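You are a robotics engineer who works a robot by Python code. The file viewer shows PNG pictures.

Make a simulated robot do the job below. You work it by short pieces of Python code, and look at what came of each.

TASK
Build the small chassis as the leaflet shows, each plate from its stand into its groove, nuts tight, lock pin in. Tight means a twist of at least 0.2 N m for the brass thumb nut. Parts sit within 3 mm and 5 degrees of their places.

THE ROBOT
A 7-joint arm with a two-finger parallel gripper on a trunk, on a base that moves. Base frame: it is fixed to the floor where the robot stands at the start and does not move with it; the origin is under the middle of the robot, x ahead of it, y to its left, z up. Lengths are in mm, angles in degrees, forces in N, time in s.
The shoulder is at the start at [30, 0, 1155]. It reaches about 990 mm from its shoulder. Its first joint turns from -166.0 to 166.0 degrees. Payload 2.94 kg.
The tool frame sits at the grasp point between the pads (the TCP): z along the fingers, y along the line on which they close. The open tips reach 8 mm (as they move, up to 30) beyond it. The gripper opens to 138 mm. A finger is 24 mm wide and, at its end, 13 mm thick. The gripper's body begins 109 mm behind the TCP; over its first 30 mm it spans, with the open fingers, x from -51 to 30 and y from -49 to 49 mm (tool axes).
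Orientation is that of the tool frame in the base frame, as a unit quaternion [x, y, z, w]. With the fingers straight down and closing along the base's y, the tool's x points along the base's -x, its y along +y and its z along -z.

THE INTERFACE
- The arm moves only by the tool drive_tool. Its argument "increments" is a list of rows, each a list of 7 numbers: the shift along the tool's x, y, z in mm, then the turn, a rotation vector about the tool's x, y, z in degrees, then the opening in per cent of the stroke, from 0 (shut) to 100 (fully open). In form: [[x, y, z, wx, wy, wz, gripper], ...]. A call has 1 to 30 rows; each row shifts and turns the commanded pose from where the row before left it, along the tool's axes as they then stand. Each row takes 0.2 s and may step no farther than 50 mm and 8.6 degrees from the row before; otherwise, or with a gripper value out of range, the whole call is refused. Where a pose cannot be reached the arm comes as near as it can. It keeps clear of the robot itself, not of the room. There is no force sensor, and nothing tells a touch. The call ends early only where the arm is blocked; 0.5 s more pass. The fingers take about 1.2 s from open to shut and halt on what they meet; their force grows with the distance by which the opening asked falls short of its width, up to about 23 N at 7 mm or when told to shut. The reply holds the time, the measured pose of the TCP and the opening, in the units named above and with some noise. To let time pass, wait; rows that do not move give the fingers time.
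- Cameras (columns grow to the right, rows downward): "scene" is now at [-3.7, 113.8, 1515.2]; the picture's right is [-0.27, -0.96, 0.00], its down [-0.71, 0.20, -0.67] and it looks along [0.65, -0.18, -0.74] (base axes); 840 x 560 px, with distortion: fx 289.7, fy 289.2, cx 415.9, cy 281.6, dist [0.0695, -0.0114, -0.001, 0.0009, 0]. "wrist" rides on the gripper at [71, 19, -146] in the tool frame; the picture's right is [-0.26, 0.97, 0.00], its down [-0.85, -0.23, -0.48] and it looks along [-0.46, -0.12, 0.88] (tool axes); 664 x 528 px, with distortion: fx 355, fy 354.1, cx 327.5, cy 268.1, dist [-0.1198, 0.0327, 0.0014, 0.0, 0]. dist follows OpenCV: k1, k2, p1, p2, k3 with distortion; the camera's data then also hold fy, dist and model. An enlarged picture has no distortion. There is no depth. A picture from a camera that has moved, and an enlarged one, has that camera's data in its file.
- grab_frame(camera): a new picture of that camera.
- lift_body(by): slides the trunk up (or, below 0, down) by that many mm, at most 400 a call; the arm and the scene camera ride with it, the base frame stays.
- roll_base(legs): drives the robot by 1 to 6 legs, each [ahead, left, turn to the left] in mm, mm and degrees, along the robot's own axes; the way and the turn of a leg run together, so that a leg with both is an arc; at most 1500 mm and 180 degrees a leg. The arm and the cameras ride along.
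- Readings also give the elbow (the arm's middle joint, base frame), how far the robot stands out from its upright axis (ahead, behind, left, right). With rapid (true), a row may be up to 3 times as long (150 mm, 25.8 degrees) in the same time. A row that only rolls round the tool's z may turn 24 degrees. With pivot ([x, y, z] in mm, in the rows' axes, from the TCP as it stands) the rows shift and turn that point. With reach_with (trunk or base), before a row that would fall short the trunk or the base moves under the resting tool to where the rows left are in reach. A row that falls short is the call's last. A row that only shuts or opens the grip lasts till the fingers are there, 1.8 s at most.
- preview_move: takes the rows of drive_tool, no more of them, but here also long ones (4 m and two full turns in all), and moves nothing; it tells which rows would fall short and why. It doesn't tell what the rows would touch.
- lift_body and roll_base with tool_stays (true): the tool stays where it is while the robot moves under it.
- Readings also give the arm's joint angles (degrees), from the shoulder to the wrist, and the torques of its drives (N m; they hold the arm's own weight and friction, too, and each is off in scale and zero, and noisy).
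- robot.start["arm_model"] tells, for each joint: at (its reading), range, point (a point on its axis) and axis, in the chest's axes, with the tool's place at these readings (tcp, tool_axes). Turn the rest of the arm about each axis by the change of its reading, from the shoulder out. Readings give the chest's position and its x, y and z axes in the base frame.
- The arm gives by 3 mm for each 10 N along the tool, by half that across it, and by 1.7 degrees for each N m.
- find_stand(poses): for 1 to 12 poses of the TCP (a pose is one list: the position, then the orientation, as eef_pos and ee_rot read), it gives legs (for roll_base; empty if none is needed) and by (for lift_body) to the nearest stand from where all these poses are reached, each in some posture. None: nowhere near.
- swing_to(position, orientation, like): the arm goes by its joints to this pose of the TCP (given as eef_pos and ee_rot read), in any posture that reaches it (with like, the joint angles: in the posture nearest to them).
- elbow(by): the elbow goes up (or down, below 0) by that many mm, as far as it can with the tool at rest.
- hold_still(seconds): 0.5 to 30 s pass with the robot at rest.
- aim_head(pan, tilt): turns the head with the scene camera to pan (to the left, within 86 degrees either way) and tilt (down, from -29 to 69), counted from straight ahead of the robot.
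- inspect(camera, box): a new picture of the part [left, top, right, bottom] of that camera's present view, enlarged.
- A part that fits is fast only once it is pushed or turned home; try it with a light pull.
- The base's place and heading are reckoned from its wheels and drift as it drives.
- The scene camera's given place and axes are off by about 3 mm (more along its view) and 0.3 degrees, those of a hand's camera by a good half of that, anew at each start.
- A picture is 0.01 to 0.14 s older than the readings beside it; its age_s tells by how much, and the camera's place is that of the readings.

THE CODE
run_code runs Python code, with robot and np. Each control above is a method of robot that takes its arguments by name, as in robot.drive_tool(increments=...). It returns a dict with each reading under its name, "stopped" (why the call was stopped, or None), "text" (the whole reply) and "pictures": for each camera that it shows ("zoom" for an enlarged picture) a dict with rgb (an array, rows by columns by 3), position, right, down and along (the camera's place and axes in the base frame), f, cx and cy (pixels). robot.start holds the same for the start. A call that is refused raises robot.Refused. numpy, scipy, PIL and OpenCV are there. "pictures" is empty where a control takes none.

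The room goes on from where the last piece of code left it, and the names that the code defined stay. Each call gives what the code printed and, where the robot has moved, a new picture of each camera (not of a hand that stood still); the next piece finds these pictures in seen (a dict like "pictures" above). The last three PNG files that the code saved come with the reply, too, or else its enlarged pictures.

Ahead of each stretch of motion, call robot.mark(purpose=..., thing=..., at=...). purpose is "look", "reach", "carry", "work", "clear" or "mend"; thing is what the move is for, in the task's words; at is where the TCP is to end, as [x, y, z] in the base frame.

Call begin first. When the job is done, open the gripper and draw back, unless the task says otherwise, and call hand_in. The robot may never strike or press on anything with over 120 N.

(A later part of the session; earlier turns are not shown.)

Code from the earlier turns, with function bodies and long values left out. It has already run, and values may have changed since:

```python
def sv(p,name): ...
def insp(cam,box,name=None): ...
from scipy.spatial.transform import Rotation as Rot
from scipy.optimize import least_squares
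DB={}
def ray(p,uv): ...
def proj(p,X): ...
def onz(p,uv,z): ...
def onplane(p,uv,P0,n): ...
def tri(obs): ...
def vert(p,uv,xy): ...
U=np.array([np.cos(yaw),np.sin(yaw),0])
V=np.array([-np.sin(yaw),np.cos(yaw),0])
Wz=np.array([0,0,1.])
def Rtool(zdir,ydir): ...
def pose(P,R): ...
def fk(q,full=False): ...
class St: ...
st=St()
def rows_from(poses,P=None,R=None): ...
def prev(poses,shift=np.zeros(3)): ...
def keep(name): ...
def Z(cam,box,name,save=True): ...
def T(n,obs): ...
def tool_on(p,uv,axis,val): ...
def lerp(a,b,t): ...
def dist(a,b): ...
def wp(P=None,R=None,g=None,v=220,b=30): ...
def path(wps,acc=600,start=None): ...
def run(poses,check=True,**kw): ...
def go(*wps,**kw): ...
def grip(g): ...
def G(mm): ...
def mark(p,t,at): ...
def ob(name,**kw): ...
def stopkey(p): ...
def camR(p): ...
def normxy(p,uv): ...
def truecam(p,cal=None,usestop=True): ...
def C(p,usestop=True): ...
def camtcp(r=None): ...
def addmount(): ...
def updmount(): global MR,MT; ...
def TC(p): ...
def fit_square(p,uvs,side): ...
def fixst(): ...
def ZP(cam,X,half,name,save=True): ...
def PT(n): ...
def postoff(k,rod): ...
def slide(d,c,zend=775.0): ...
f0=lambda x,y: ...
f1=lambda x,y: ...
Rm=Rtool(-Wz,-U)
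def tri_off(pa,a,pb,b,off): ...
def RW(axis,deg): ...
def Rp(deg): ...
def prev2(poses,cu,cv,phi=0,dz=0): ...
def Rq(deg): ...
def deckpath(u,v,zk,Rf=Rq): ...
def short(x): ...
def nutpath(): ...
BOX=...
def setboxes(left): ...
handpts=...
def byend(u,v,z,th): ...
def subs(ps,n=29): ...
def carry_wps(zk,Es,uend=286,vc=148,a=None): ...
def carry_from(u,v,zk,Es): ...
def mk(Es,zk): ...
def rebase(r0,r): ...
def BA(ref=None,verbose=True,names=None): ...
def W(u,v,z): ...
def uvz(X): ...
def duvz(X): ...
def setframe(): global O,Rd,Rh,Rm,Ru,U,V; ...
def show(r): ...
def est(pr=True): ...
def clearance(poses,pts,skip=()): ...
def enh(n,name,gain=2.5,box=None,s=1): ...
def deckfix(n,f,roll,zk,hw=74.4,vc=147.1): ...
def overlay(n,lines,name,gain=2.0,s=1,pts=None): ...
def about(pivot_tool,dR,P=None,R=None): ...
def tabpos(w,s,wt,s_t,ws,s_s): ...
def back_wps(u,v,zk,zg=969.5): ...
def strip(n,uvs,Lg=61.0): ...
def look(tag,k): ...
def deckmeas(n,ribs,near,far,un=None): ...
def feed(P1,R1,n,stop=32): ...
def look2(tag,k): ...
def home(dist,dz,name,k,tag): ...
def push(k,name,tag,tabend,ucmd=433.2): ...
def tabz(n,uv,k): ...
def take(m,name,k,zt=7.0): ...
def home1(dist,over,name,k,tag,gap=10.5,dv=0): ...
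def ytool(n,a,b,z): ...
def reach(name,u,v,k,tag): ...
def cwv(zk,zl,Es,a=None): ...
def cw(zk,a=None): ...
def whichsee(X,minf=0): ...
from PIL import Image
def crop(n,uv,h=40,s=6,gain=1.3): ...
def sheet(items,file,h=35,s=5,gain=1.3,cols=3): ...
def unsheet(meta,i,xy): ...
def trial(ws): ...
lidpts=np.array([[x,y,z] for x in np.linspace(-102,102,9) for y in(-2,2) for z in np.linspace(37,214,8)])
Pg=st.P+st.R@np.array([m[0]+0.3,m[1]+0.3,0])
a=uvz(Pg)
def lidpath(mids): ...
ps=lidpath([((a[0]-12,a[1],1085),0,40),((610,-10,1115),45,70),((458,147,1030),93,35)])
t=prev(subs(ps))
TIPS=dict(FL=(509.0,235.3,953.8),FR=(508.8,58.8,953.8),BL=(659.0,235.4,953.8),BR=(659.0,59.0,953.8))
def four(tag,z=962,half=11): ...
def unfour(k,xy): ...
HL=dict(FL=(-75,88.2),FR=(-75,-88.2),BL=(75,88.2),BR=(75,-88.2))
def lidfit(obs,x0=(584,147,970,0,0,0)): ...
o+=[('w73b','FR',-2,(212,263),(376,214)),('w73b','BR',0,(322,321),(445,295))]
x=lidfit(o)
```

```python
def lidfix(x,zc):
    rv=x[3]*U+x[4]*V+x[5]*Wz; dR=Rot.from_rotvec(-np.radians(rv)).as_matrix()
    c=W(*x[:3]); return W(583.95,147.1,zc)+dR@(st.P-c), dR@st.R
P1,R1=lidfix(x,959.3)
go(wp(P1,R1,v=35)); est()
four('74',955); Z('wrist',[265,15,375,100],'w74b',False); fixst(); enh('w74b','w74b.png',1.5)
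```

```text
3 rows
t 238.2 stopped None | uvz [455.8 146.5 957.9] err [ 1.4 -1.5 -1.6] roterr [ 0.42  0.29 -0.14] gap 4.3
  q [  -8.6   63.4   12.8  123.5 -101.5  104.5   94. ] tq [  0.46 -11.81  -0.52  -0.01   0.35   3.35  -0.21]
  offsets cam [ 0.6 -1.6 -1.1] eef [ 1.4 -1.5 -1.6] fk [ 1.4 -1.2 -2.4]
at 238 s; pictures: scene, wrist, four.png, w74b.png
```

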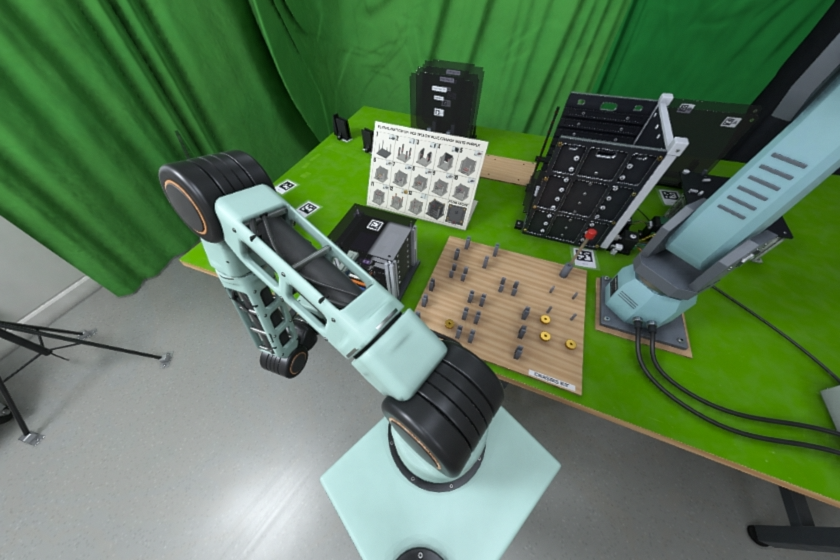

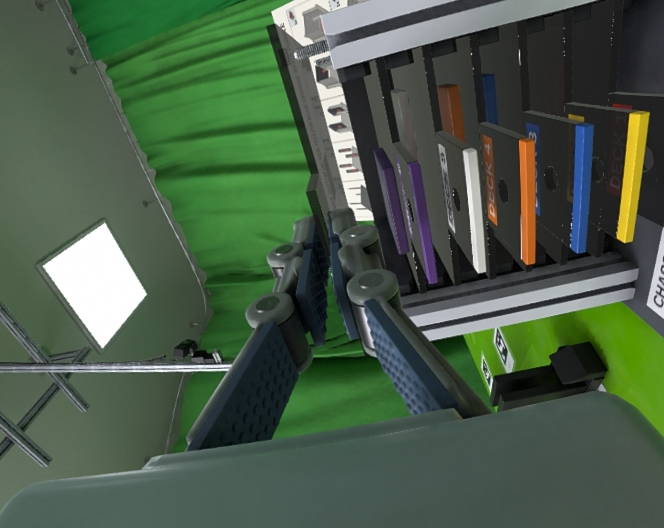

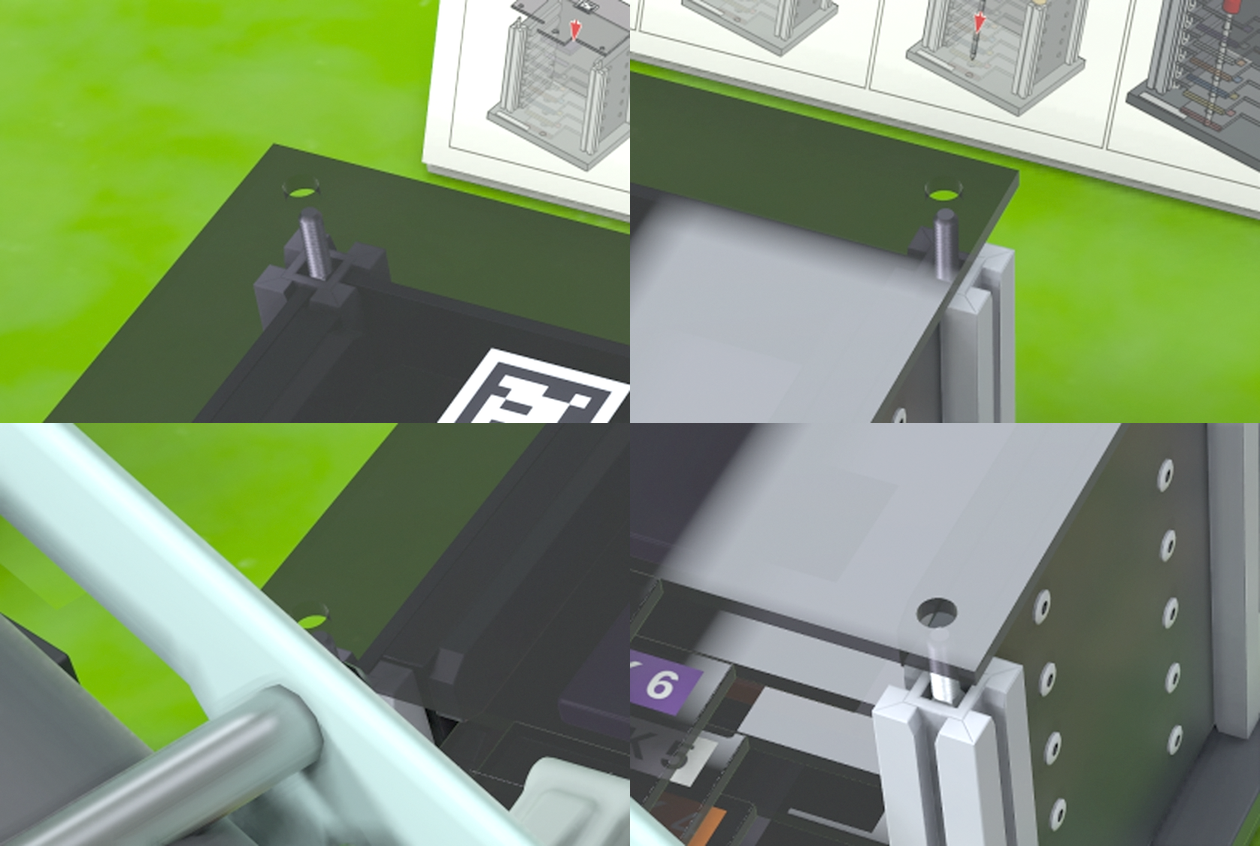

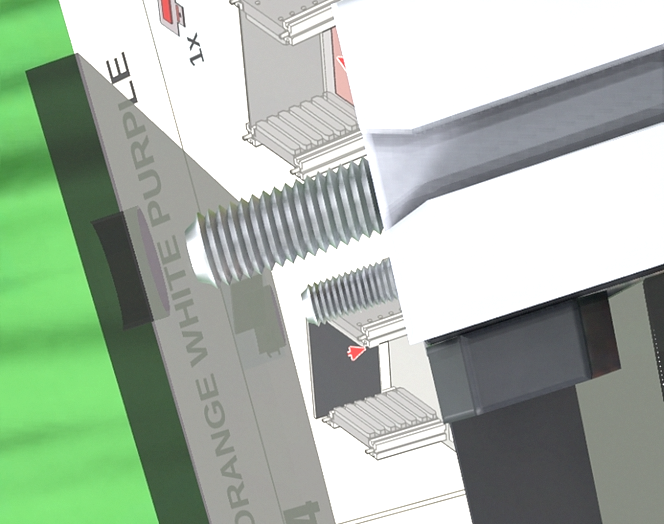

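```python
o=[('s74'+k,k,0,unfour(k,h),unfour(k,t) if t else None) for k,h,t in [('BL',(302,192.5),(309,214)),('BR',(944,194),(945,214)),('FL',(312,621),None),('FR',(937.5,617),(938,635))]]
o+=[('w74b','FR',-2,(154,261),(191,252)),('w74b','BR',0,(258,319),(305,307))]
x=lidfit(o)
```

```text
tip offsets mm [('BL', [-0.4, -0.1]), ('BR', [-0.5, -0.8]), ('FL', [0.0, 0.0]), ('FR', [-0.9, -0.7]), ('FR', [0.2, -0.1]), ('BR', [0.7, -0.6])]
lid [582.98 146.82 960.53   0.18  -0.52   0.11] res [ 0.09 -0.28  0.01 -0.31  0.24  0.21 -0.3   0.36 -0.46  0.    0.49  0.04  0.02]
FL [-1.2 -0.4  4.3]
FR [-0.6 -0.3  3.8]
BL [-1.2 -0.2  5.7]
BR [-0.8 -0.2  5.1]
at 238 s; pictures: none, as the robot has not moved
```

```python
x[3]*=0.5
Pa,Ra=lidfix(x,956.5); Pb,Rb=lidfix(x,939.2)
go(wp(Pa,Ra,v=20,b=2),wp(Pb,Rb,v=25)); est()
four('75',945); Z('wrist',[235,10,345,95],'w75b',False); fixst(); enh('w75b','w75b.png',1.5)
```

```text
5 rows
t 239.5 stopped None | uvz [456.6 146.6 938.5] err [ 1.2 -2.  -0.8] roterr [ 0.18 -0.09 -0.03] gap 4.3
  q [-15.2  65.    6.2 121.7 -98.4  98.3  95.3] tq [  0.03 -12.8   -1.62   0.62   0.31   3.52  -0.18]
  offsets cam [-0.4 -0.7 -0. ] eef [ 1.2 -2.  -0.8] fk [-0.6 -0.2 -0.6]
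at 240 s; pictures: scene, wrist, four.png, w75b.png
```

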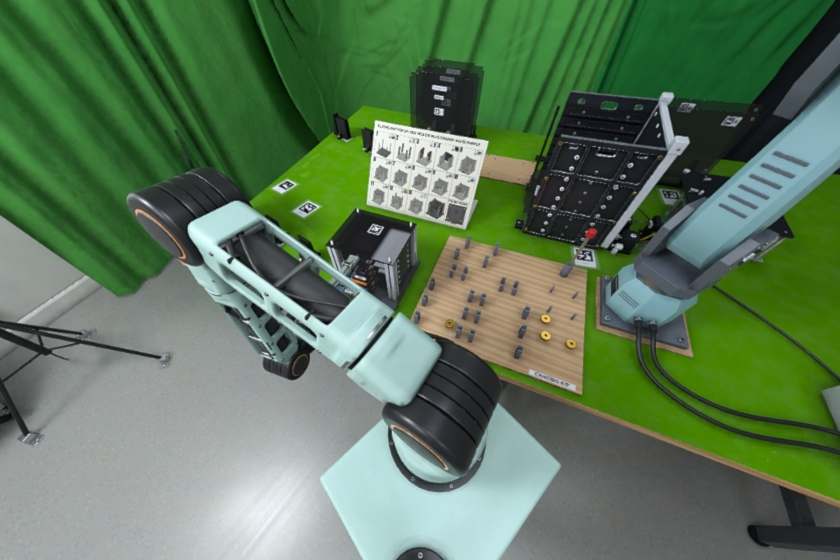

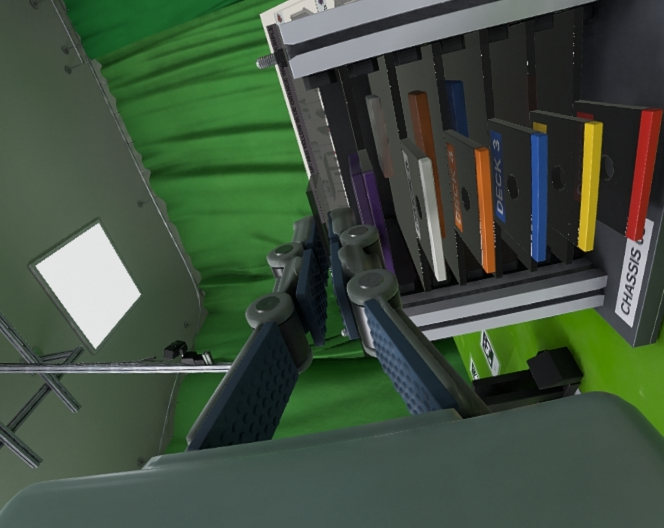

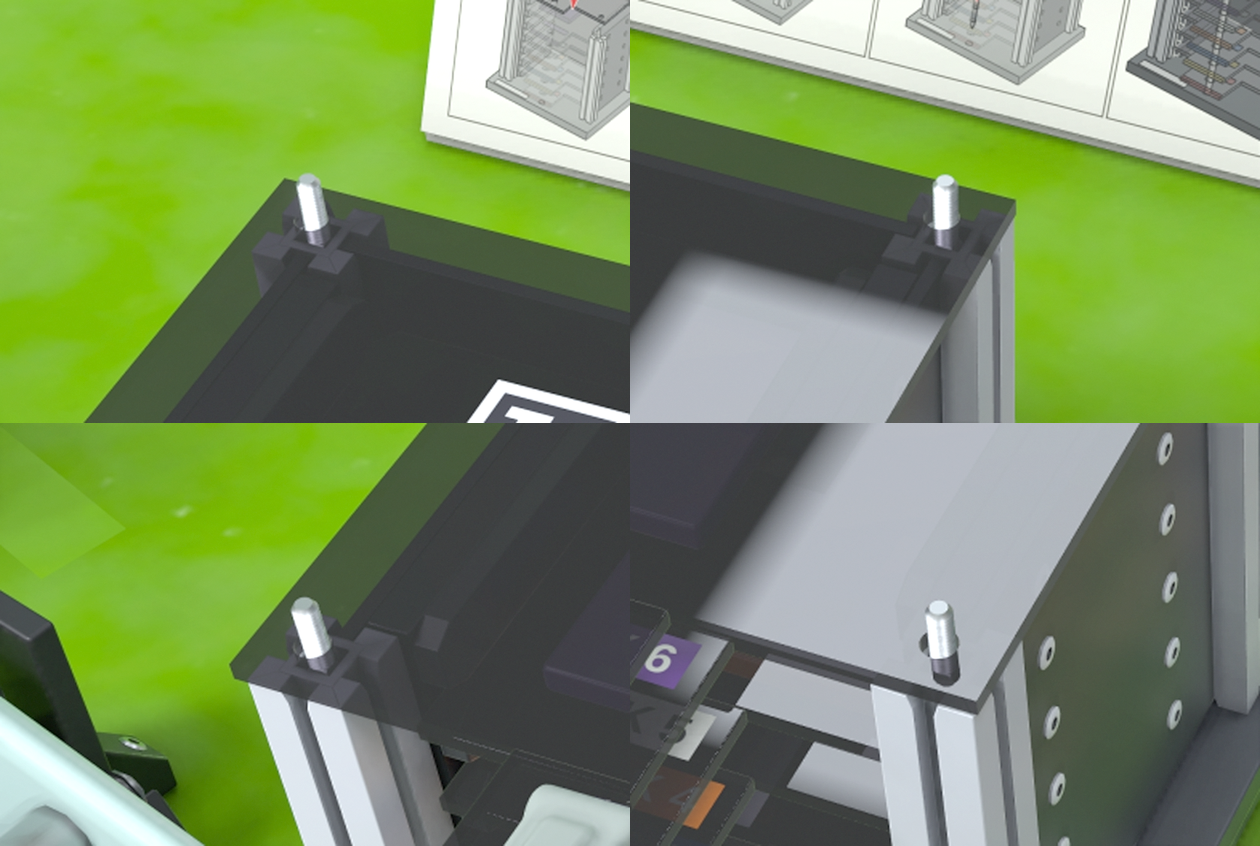

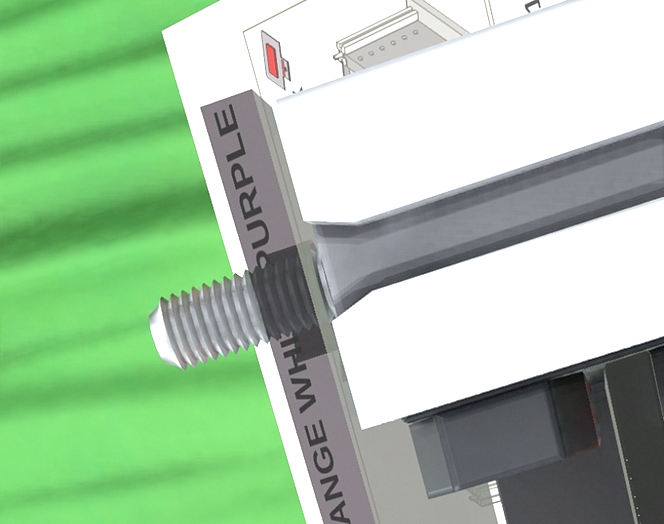

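```python
P=st.P-1.3*Wz
run([(P,st.R,0.)],check=False)
mark('clear','lid',W(420,147,939))
P2,R2=about([0,0,15],RW(V,1.5))
run([(P2,R2,G(11))],check=False); est()
Z('wrist',[285,140,385,220],'w76d',False); fixst(); enh('w76d','w76d.png',2)
Z('wrist',[235,10,345,95],'w76b',False); fixst(); enh('w76b','w76b.png',1.5)
```

```text
t 240.0 stopped None | uvz [455.7 146.  936.5] err [ 0.3 -2.5 -1.5] roterr [ 0.29 -0.21 -0.13] gap 4.3
  q [-15.3  65.3   6.2 121.7 -98.3  98.5  95.9] tq [  0.13 -11.6   -1.58   0.53   0.38   3.08  -0.37]
t 240.8 stopped None | uvz [455.6 146.2 936.4] err [ 0.3 -2.3 -2. ] roterr [ 0.28 -0.1  -0.15] gap 10.9
  q [-14.8  64.1   6.7 122.4 -98.6  97.2  95.2] tq [ -0.12 -11.04  -0.96   0.15   0.35   2.21  -0.25]
  offsets cam [ 0.9 -2.6  0.3] eef [ 0.3 -2.3 -2. ] fk [-1.2 -0.9 -0.7]
at 241 s; pictures: scene, wrist, w76d.png, w76b.png
```

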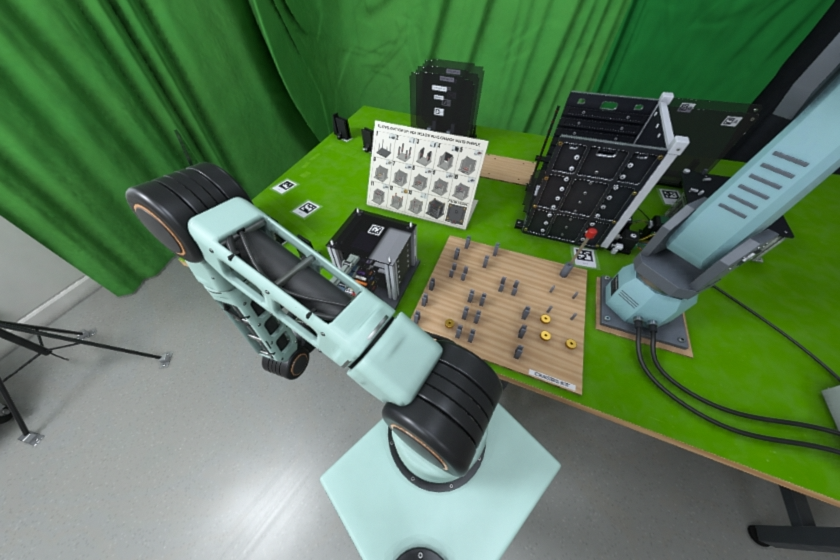

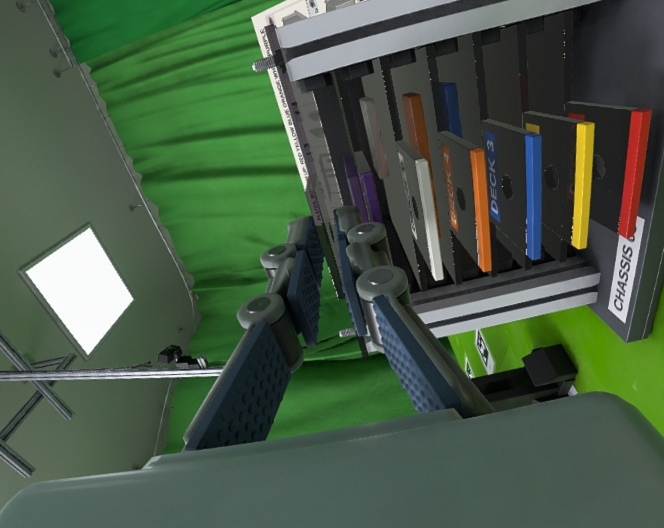

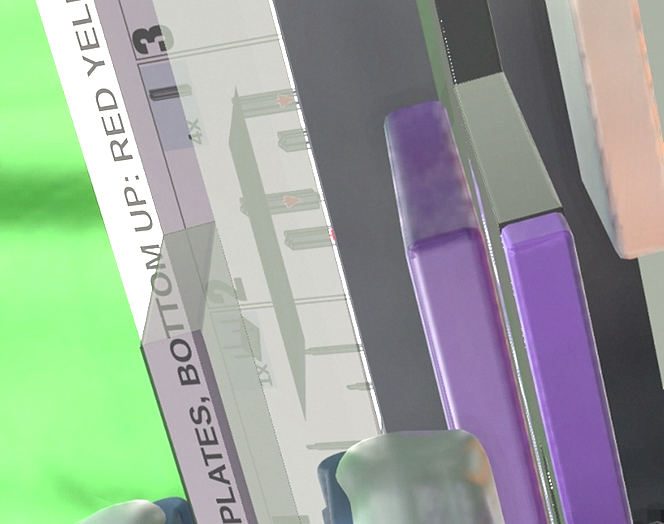

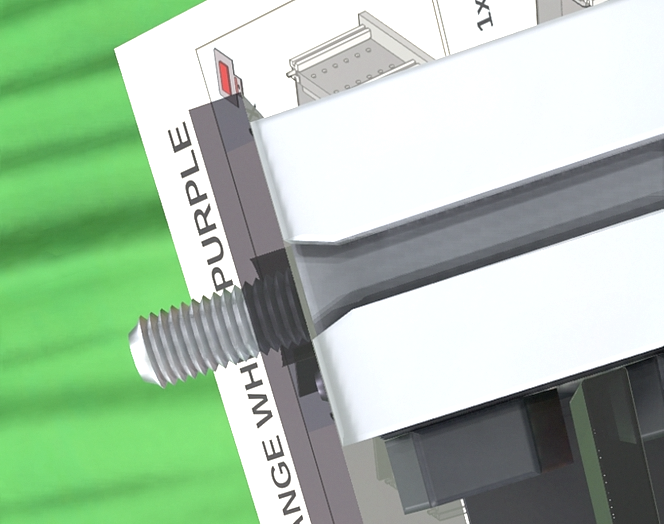

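```python
print(ytool('w76d',(142,347),(200,331),7))
ZP('scene',W(479,-131,778),30,'s76a'); ZP('scene',W(560,-410,778),36,'s76b'); fixst()
print(st.r['elbow'], uvz(np.array(st.r['elbow'])))
```

```text
[29.74 -0.45  7.  ]
[191.4, 165.3, 1285.3] [ 220.001  140.267 1285.3  ]
at 241 s; pictures: s76a.png, s76b.png
```

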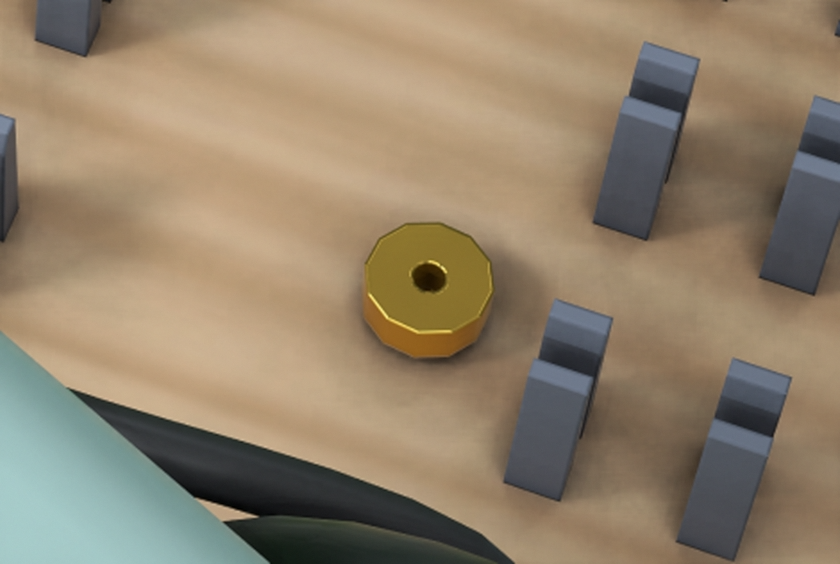

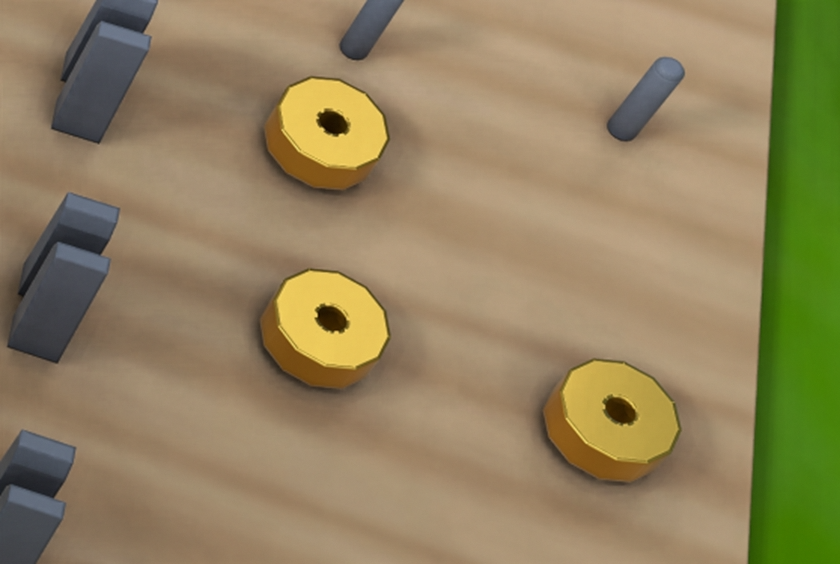

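```python
ob('nut4',s76a=(429,276)); ob('nut1',s76b=(620,410)); ob('nut2',s76b=(332,318)); ob('nut3',s76b=(333,122))
BA(verbose=['nut'])
p=C('s76a'); zt=PT('nut4')[2]
vs=np.array([uvz(onz(p,uv,zt)) for uv in [(409,223),(442,224),(470,237),(489,261),(493,290),(481,316),(455,331),(420,332),(388,319),(368,295),(365,265),(381,238)]])
c=vs.mean(0); print(c.round(1),np.linalg.norm(vs-c,axis=1).round(1),(np.degrees(np.arctan2(vs[:,1]-c[1],vs[:,0]-c[0]))%30).round(0))
for t,b in [((455,331),(451,356)),((420,332),(417,357)),((388,319),(386,343))]:
    X=onz(p,t,zt); print('bottom',uvz(onplane(p,b,X,U)).round(1))
for b,t in [((504,483),(531,372)),((559,500),(589,390)),((593,223),(622,110)),((647,239),(678,126))]:
    X=onz(p,b,769.5); print('clip',uvz(X).round(1),uvz(onplane(p,t,X,U)).round(1))
print([uvz(onz(p,uv,800)).round(1) for uv in[(553,300),(612,317),(644,42),(699,58),(0,115),(16,122)]])
```

```text
cost 188 wrist [-0.258  0.72  -0.262 -0.102 -0.108  0.063] big [('qFRb', 's41a', 3.5)]
nut1 [ 539.9 -453.4  783. ]
nut2 [ 539.8 -388.3  783. ]
nut3 [ 595.5 -382.4  782.8]
nut4 [ 479.2 -131.3  782.7]
[ 479.3 -131.1  782.7] [13.3 13.1 13.1 13.  13.  13.3 13.2 13.1 13.4 13.7 13.5 13.3] [ 7.  7.  8.  9.  8.  9. 10.  8.  8.  9.  9.  7.]
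bottom [ 469.2 -139.8  772.4]
bottom [ 466.3 -133.3  772.5]
bottom [ 466.8 -126.5  773. ]
clip [ 447.  -158.2  769.5] [ 447.  -158.6  816. ]
clip [ 447.4 -169.6  769.5] [ 447.4 -170.1  815.9]
clip [ 512.1 -158.   769.5] [ 512.1 -158.5  814.3]
clip [ 512.5 -169.7  769.5] [ 512.5 -170.1  814.4]
[array([ 473.2, -157.1,  800. ]), array([ 473.8, -169.2,  800. ]), array([ 539.4, -157.4,  800. ]), array([ 539.8, -169.2,  800. ]), array([473.3, -38.4, 800. ]), array([472.9, -42.1, 800. ])]
at 241 s; pictures: none, as the robot has not moved
```

```python
BOX['chassis']=([495,45,760],[673,249,954]); BOX['tabs']=([460,116,780],[500,178,942]); BOX.pop('lid',None)
BOX['clipA']=([446,-171,760],[466,-157,817]); BOX['clipB']=([511,-171,760],[531,-157,817])
Rn=RW(Wz,-7)@Rm
a=uvz(st.P)
ps0=path([wp(W(418,a[1],a[2]+0.5),v=80)])
ws=[wp(W(412,a[1],a[2]+0.8),v=90,b=8),wp(W(385,70,945),Rq(60),G(30),b=60),wp(W(479.3,-130,900),Rn,G(40),b=45),wp(W(479.3,-130,808),v=110)]
ps=path(ws); print(len(ps),[clearance([q],handpts) for q in ps]); print(prev(subs(ps)))
```

```text
19 [{'chassis': (19.8, 0), 'tabs': (0.0, 0)}, {'chassis': (37.0, 0), 'tabs': (2.0, 0)}, {'tabs': (19.5, 0)}, {'tabs': (25.6, 0)}, {'tabs': (29.9, 0)}, {'tabs': (38.0, 0)}, {}, {}, {}, {}, {}, {}, {}, {}, {'clipA': (44.4, 0)}, {'clipA': (22.2, 0), 'clipB': (25.9, 0)}, {'clipA': (17.0, 0), 'clipB': (21.7, 0)}, {'table': (25.9, 0), 'clipA': (17.0, 0), 'clipB': (18.3, 0)}, {'table': (15.0, 0), 'clipA': (17.0, 0), 'clipB': (14.7, 0)}]
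would fall short: row 8, 9, 10, 11, 12, 13, 14, 15 (row 8: joint 4 at its end (1 is at the shoulder); short by 25.0 mm and 8.0 degrees; another posture of the arm reaches the last pose; with reach_with the robot looks for a place from which the rows are in reach)
at 241 s; pictures: scene, wrist
```

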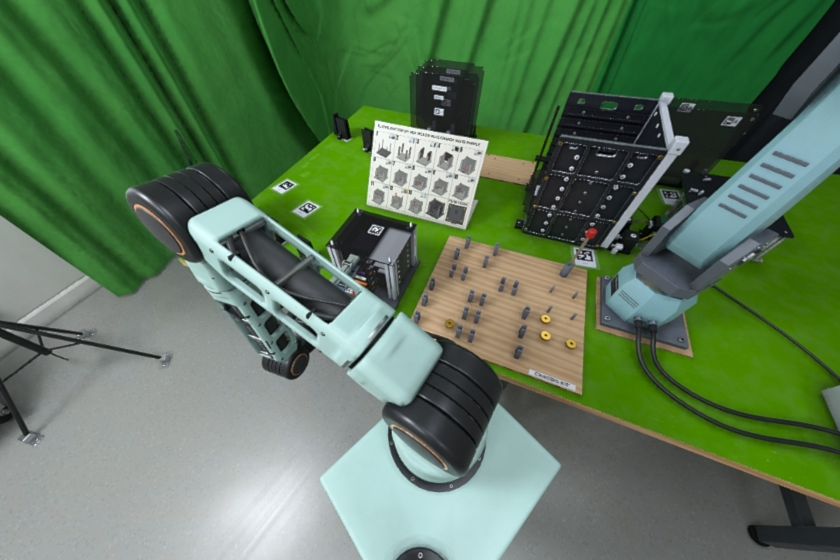

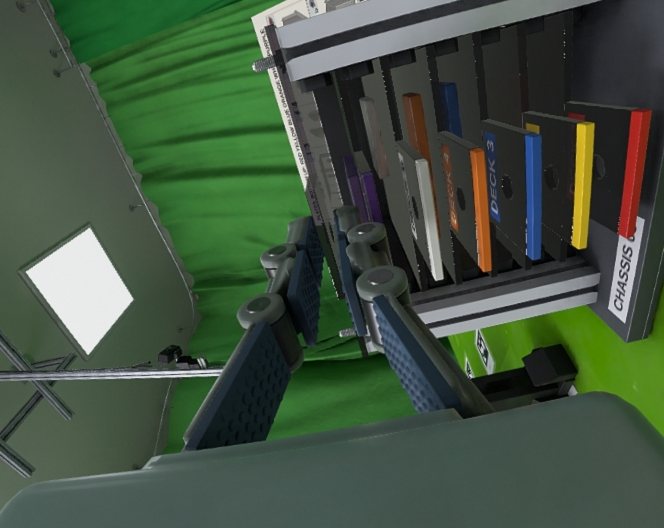

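```python
good=[]
for m1,m2 in [((400,140,960,45),(440,20,940,5)),((400,135,965,40),(450,0,950,0)),((405,140,975,50),(460,30,1000,10)),((400,120,955,35),(450,-20,930,0))]:
    ws=[wp(W(412,a[1],a[2]+0.8),v=90,b=8),wp(W(*m1[:3]),RW(Wz,-2)@Rq(m1[3]),G(30),b=50),wp(W(*m2[:3]),RW(Wz,-7)@Rq(m2[3]),G(40),b=50),wp(W(479.3,-130,895),Rn,G(40),b=45),wp(W(479.3,-130,808),v=110)]
    ps=path(ws); t=prev(subs(ps)); print(len(ps),clearance(ps[2:-3],handpts),t[:130])
    if 'every' in t: good.append(ps)
```

```text
21 {'chassis': (36.7, 10), 'tabs': (18.4, 7), 'clipA': (25.1, 15), 'clipB': (28.5, 15)} every row is in reach
22 {'chassis': (33.1, 11), 'tabs': (18.7, 0), 'clipA': (23.3, 16), 'clipB': (26.9, 16)} every row is in reach
21 {'chassis': (22.7, 10), 'tabs': (18.9, 0), 'clipA': (25.5, 15), 'clipB': (28.7, 15)} every row is in reach
21 {'chassis': (39.2, 10), 'tabs': (18.8, 0), 'clipA': (24.5, 15), 'clipB': (28.0, 15)} every row is in reach
at 241 s; pictures: scene, wrist
```

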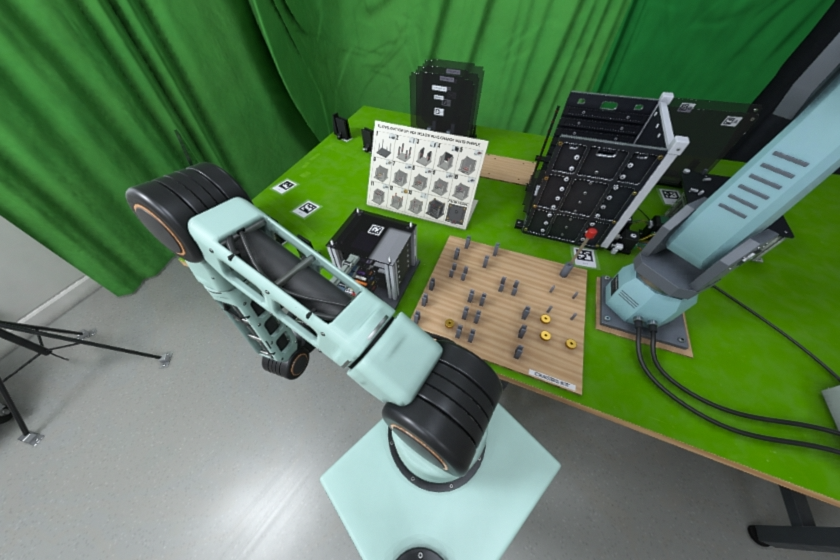

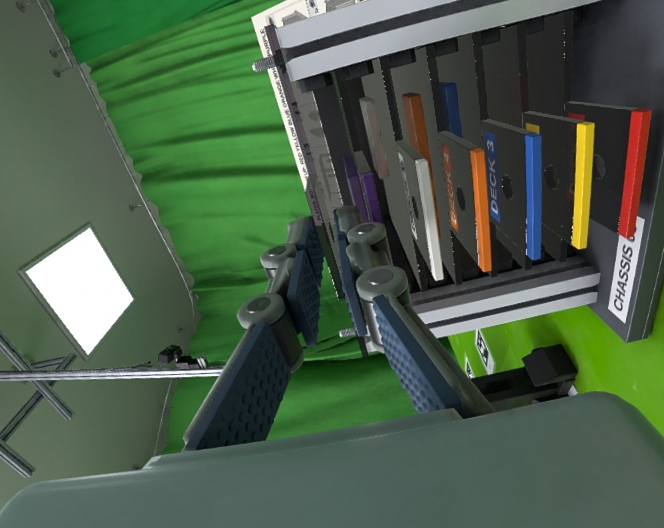

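```python
print(handpts.min(0),handpts.max(0), np.abs(handpts[handpts[:,2]>-60]).max(0))
go(wp(W(418,a[1],a[2]+0.3),v=80))
ws=[wp(W(390,120,955),RW(Wz,-2)@Rq(38),G(28),b=50),wp(W(442,-20,932),Rn,G(40),b=50),wp(W(479.3,-130,895),Rn,G(40),b=45),wp(W(479.3,-130,808),v=110)]
ps=path(ws); print(len(ps),clearance(ps[1:-3],handpts))
mark('reach','thumb nut',W(479.3,-131,800))
run(ps); est(); addmount(); updmount()
Z('wrist',[270,165,400,268],'w77a'); ZP('scene',W(479,-131,778),24,'s77a'); fixst()
```

```text
[ -51.  -49. -180.] [100.  49.  30.] [12. 27. 50.]
4 rows
t 242.0 stopped None | uvz [418.3 147.8 937.5] err [ 0.3 -0.7 -1.2] roterr [ 0.16 -0.09 -0.04] gap 10.9
  q [-20.9  64.4   6.8 122.4 -92.4  96.7  96.1] tq [  0.2  -11.21  -1.29   0.45   0.42   2.38  -0.19]
19 {'tabs': (18.1, 0), 'clipA': (25.0, 14), 'clipB': (28.4, 14)}
t 246.2 stopped None | uvz [ 477.1 -130.7  806.1] err [-2.2 -0.7 -1.9] roterr [ 0.34  0.12 -0.12] gap 39.1
  q [ 62.5  39.1   9.5 134.5 -39.6   8.8 -35.1] tq [  0.03 -10.    -0.03  -0.98   0.11  -0.01  -0.12]
  offsets cam [-0.7 -0.7 -2.8] eef [-2.2 -0.7 -1.9] fk [ 0.1 -1.  -2.9]
at 246 s; pictures: scene, wrist, w77a.png, s77a.png
```

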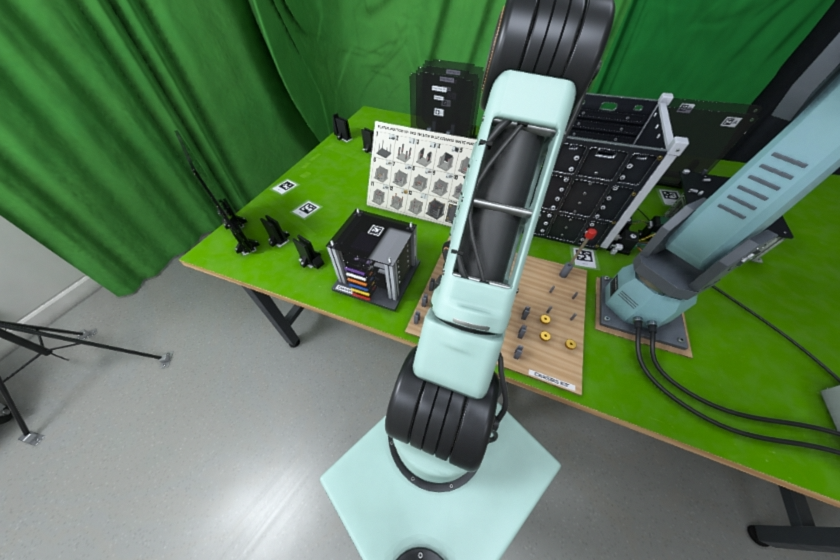

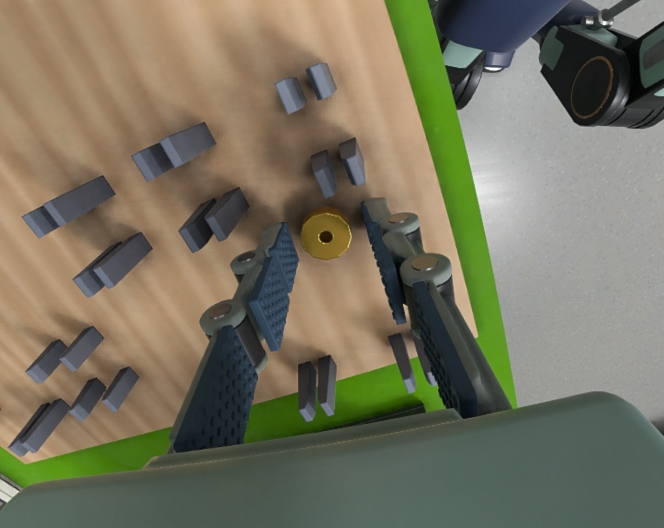

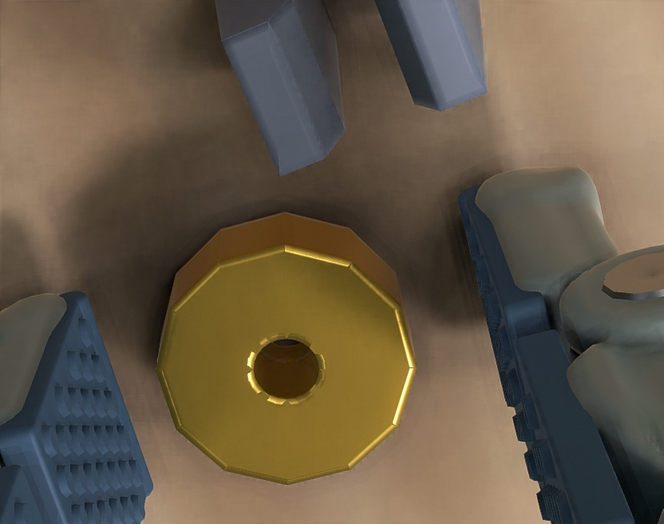

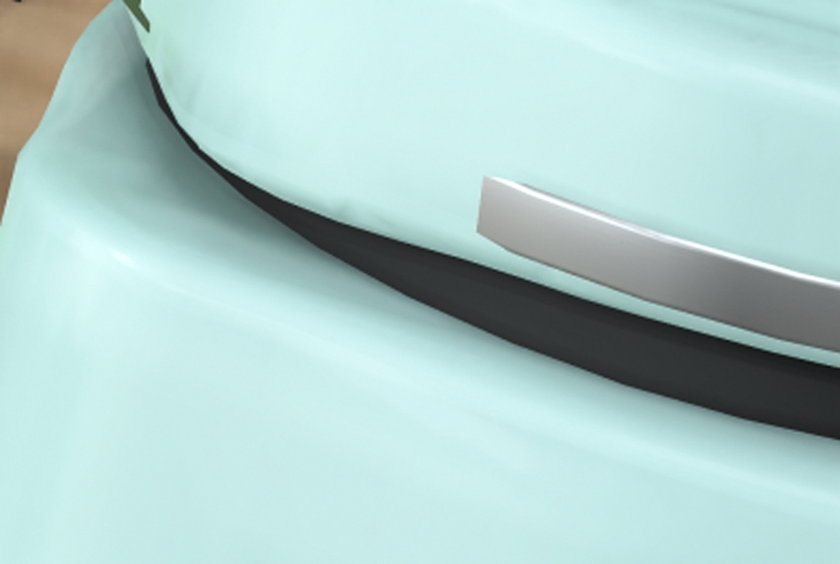

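```python
def nutfit(n,top,bot=(),z=None,Rr=None):
    p=TC(n)
    def model(x,dz):
        a=np.radians(x[3]+30*np.arange(12)); return np.stack([x[0]+x[4]*np.cos(a),x[1]+x[4]*np.sin(a),np.full(12,x[2]+dz)],1)
    def res(x):
        r=[]
        for pts,dz in((top,0.4),(bot,x[5]-0.4)):
            q=proj(p,model(x,dz))
            for uv in pts: d=q-uv; r+=list(d[np.argmin((d**2).sum(1))])
        r.append((x[2]-z)*50 if z is not None else (x[4]-Rr)*500); r.append((x[5]-12)*0.1)
        return r
    c=onz(p,np.mean(top,0),z or 20)
    s=least_squares(res,[c[0],c[1],z or 20,15,13.2,12]); print('nut x,y,ztop,ang,R,h',s.x.round(2),'rms',np.sqrt(np.mean(s.fun**2)).round(2)); return s.x
top=[(285,247),(351,263),(398,306),(415,368),(398,426),(351,469),(289,485),(224,470),(176,429),(157,368),(171,310),(219,264)]
bot=[(285,211),(349,227),(396,271),(220,229),(175,273)]
zt=uvz(est(False))[2]-782.8; print(zt)
x=nutfit('w77a',top,bot,z=zt); nutfit('w77a',top,bot,Rr=13.0)
p=TC('w77a'); print('hole',onz(p,(286,368),zt),np.linalg.norm(onz(p,(254,368),zt)-onz(p,(319,368),zt)),np.linalg.norm(onz(p,(247,368),zt)-onz(p,(326,368),zt)))
print('tips',onplane(p,(463,190),np.array([12.,0,0]),np.array([1.,0,0])),onplane(p,(82,292),np.array([12.,0,0]),np.array([1.,0,0])))
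print('tips',onplane(p,(461,192),np.array([0,19.55,0]),np.array([0,1.,0])),onplane(p,(84,294),np.array([0,-19.55,0]),np.array([0,1.,0])))
Z('wrist',[313,226,339,247],'w77b',False); fixst(); enh('w77b','w77b.png',2.5)
```

```text
22.67022772623261
nut x,y,ztop,ang,R,h [-0.28 -1.47 22.67 14.64 13.51 11.34] rms 0.93
nut x,y,ztop,ang,R,h [ 2.39 -0.69 16.3  14.64 13.   10.95] rms 0.93
hole [ 0.013 -1.388 22.67 ] 6.75196326216605 8.206232276604611
tips [12.    20.592 28.039] [ 12.    -20.202  27.304]
tips [ 49.13   19.55  -82.638] [ 12.519 -19.55   24.988]
at 246 s; pictures: w77b.png
```

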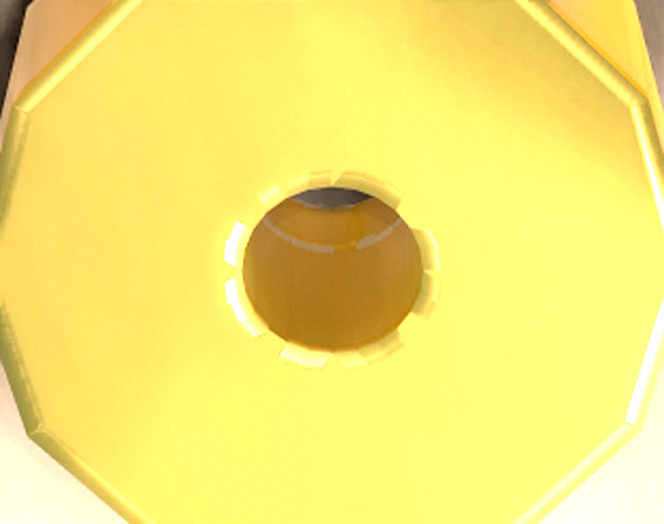

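```python
four('77',945)
ZP('scene',W(570,147,930),52,'s77c',False); fixst(); enh('s77c','s77c.png',1.6)
```

```text
at 246 s; pictures: four.png, s77c.png
```

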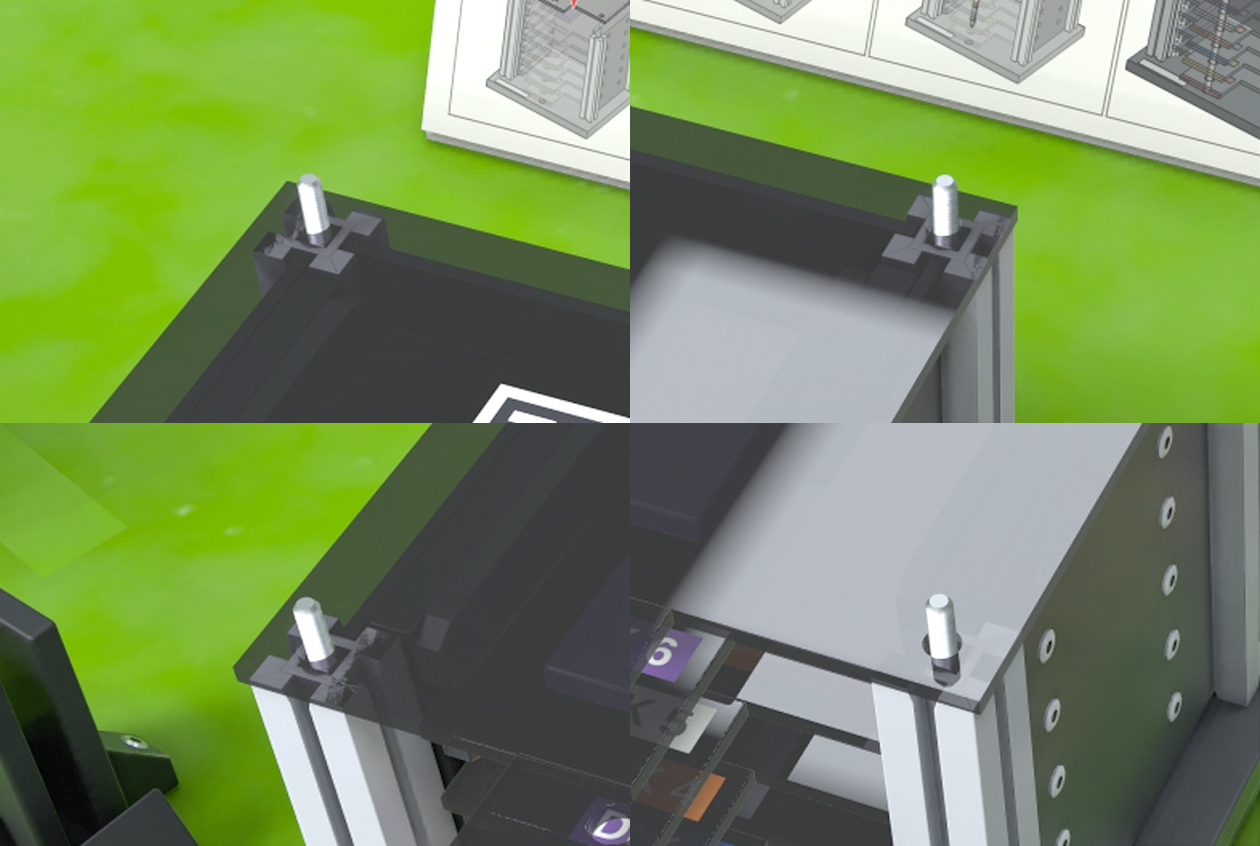

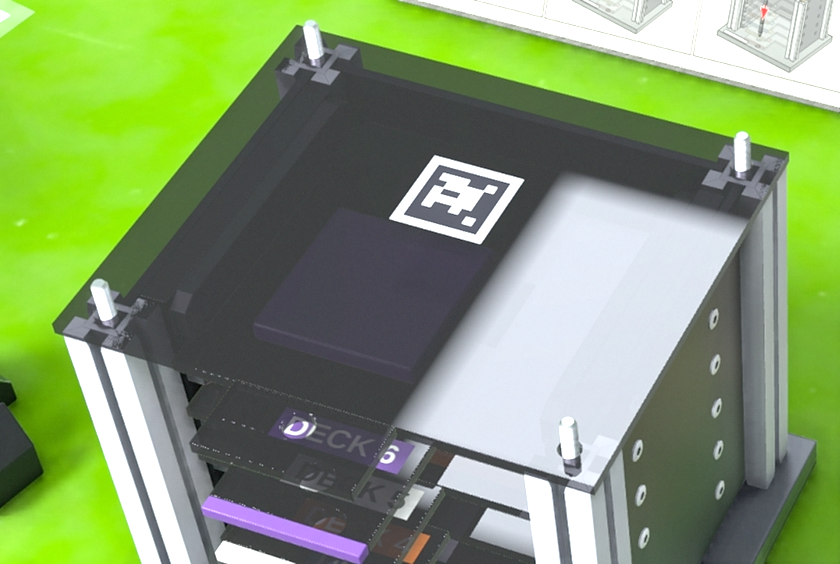

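```python
REF={}
for k,t,cn in [('BL',(308,179),(288,181)),('BR',(945,180),(1018,206)),('FL',(305,603),(233,666)),('FR',(939,600),(978,701))]:
    p=C('s77'+k,False); T=uvz(onz(p,unfour(k,t),953.8)); d=np.array(TIPS[k])-T
    REF['t'+k]=np.array(TIPS[k]); REF['c'+k]=uvz(onz(p,unfour(k,cn),941))+d; print(k,d.round(1),REF['c'+k].round(1),(REF['c'+k]-REF['t'+k]).round(1))
p=C('s77c',False)
for i,uv in enumerate([(436,155),(525,178),(480,244),(389,218)]): REF['g%d'%i]=uvz(onz(p,uv,941.1)); print(REF['g%d'%i].round(1))
def Rz(a): return Rot.from_rotvec([0,0,np.radians(a)]).as_matrix()
Pg=st.P+st.R@np.array([-0.1,-1.4,3.2]); a=uvz(Pg)
R0=Rn@Rz(-45)
ps=path([wp(W(a[0],a[1],900),v=140,b=40),wp(W(490,-60,1035),b=50),wp(W(510,60,1030),R0,v=90,b=10),wp(W(510,60,1027),v=60)][:2]+[wp(W(510,60,1027),R0,v=120)],start=(Pg,st.R,0.))
print(len(ps),clearance(ps[3:],handpts)); t=prev(subs(ps)); print(t); assert 'every' in t
run([(Pg,st.R,G(34)),(Pg,st.R,0.)],check=False)
mark('carry','thumb nut',W(508.8,58.8,985))
run(ps); est(); addmount(); updmount()
Z('wrist',[265,150,395,262],'w78a'); ZP('scene',W(509,59,975),30,'s78a'); fixst()
```

```text
BL [-0.3 -0.7  0. ] [670.3 249.5 941. ] [ 11.3  14.1 -12.8]
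BR [-0.9 -0.8  0. ] [670.5  45.2 941. ] [ 11.5 -13.8 -12.8]
FL [-0.2 -0.8  0. ] [496.3 249.4 941. ] [-12.7  14.1 -12.8]
FR [-0.7 -1.   0. ] [496.1  45.  941. ] [-12.7 -13.8 -12.8]
[622.4 166.2 941.1]
[623.  130.4 941.1]
[585.7 130.3 941.1]
[586.  166.6 941.1]
18 {'chassis': (43.0, 14)}
every row is in reach
t 246.8 stopped None | uvz [ 479.9 -131.6  802.3] err [-0.8 -1.5 -2.5] roterr [ 0.34  0.12 -0.12] gap 26.3
  q [ 62.2  39.7   9.1 134.1 -39.8   8.5 -35.1] tq [ -0.07 -10.02  -0.1   -0.93   0.12  -0.03  -0.15]
t 250.9 stopped None | uvz [ 510.8   57.2 1025.8] err [ 0.8 -2.8 -1.2] roterr [ 0.31  0.08 -0.31] gap 25.1
  q [ 70.6  24.8  50.7 112.2 -23.4  53.6 -72.7] tq [ 0.71 -8.5   2.16 -5.88  0.11  0.03 -0.23]
  offsets cam [ 0.2 -3.6 -1.3] eef [ 0.8 -2.8 -1.2] fk [ 2.7 -2.2 -1.4]
at 251 s; pictures: scene, wrist, w78a.png, s78a.png
```

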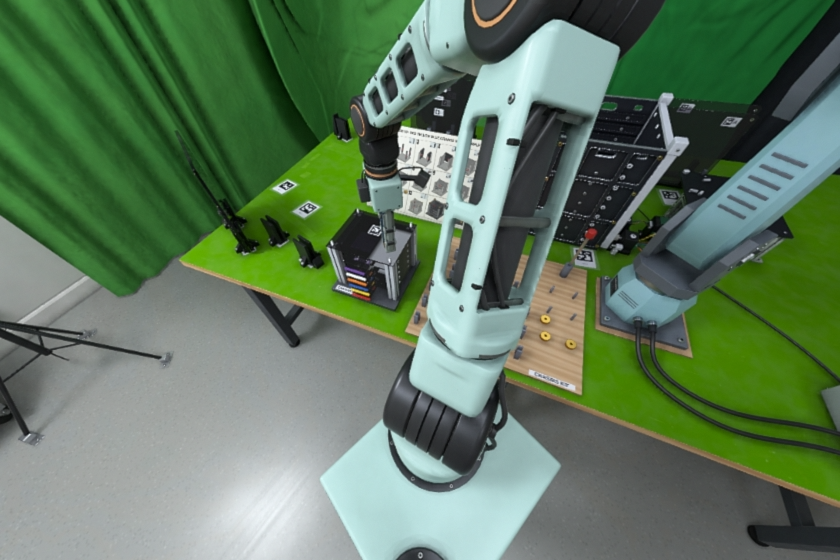

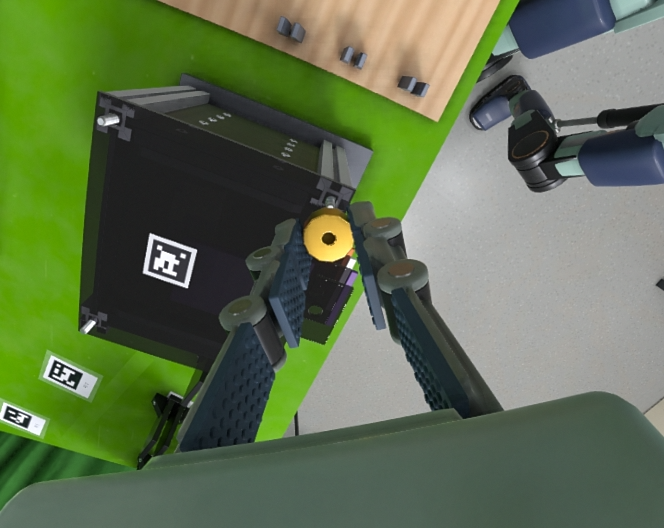

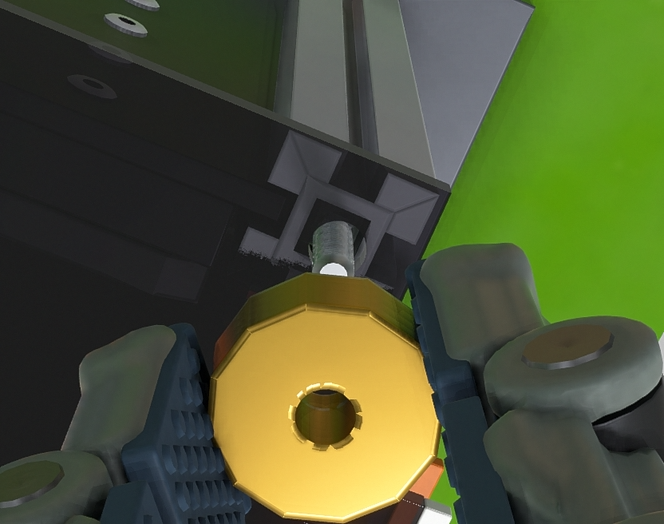

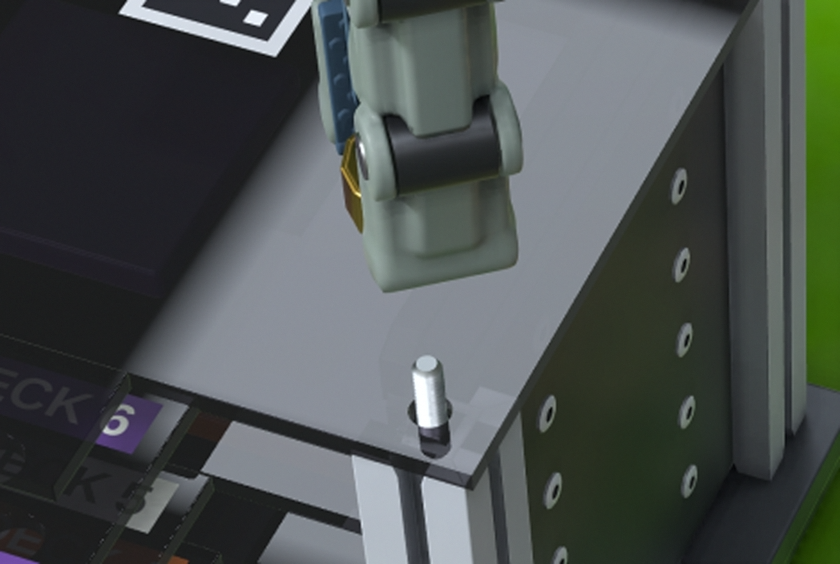

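```python
def wref(tag,keys,half=22,extra=True):
    "wrist enlargements of reference points, as one sheet of 332x264 tiles"
    p=robot.grab_frame(camera='wrist')['pictures']['wrist']; p['cam']='wrist'; p['stand']=st.stand; p['eef']=st.mP.copy(); p['R']=st.mR.copy(); DB['w'+tag]=p
    c=C('w'+tag,False); im=Image.new('RGB',(332*3,264*((len(keys)+2)//3))); out=[]
    from PIL import ImageDraw
    for i,k in enumerate(keys):
        X=W(*REF[k]) if k!='g' else W(*np.mean([REF['g%d'%j] for j in range(4)],0))
        uv=proj(c,X)[0]; h=half if k!='g' else 45
        uv=np.clip(uv,[h,h*.795],[664-h,528-h*.795])
        q=Z('wrist',[uv[0]-h,uv[1]-h*.795,uv[0]+h,uv[1]+h*.795],'w%s%s'%(tag,k),False); q['stand']=st.stand
        a_=np.clip(255*(q['rgb']/255.)**0.7*1.1,0,255).astype(np.uint8); hh,ww=a_.shape[:2]
        im.paste(Image.fromarray(a_).resize((332,264),Image.LANCZOS),((i%3)*332,(i//3)*264)); ImageDraw.Draw(im).text(((i%3)*332+3,(i//3)*264+3),k,fill=(255,0,0)); out.append(('w%s%s'%(tag,k),ww/332,hh/264))
    im.save('ref.png'); st.sheet=out; return out
def unref(xy):
    i=int(xy[0]//332)+3*int(xy[1]//264); n,sx,sy=st.sheet[i]
    return n,((xy[0]%332+0.5)*sx-0.5,(xy[1]%264+0.5)*sy-0.5)
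wref('78',['tBR','tBL','g'])
Z('wrist',[285,185,375,275],'w78n'); fixst(); print(DB['w78n']['rgb'].shape,DB['w78tBR']['rgb'].shape,DB['w78tBR']['f'],DB['w78n']['f'])
```

```text
(524, 664, 3) (524, 664, 3) 4409.9 2039.5
at 251 s; pictures: ref.png, w78n.png
```

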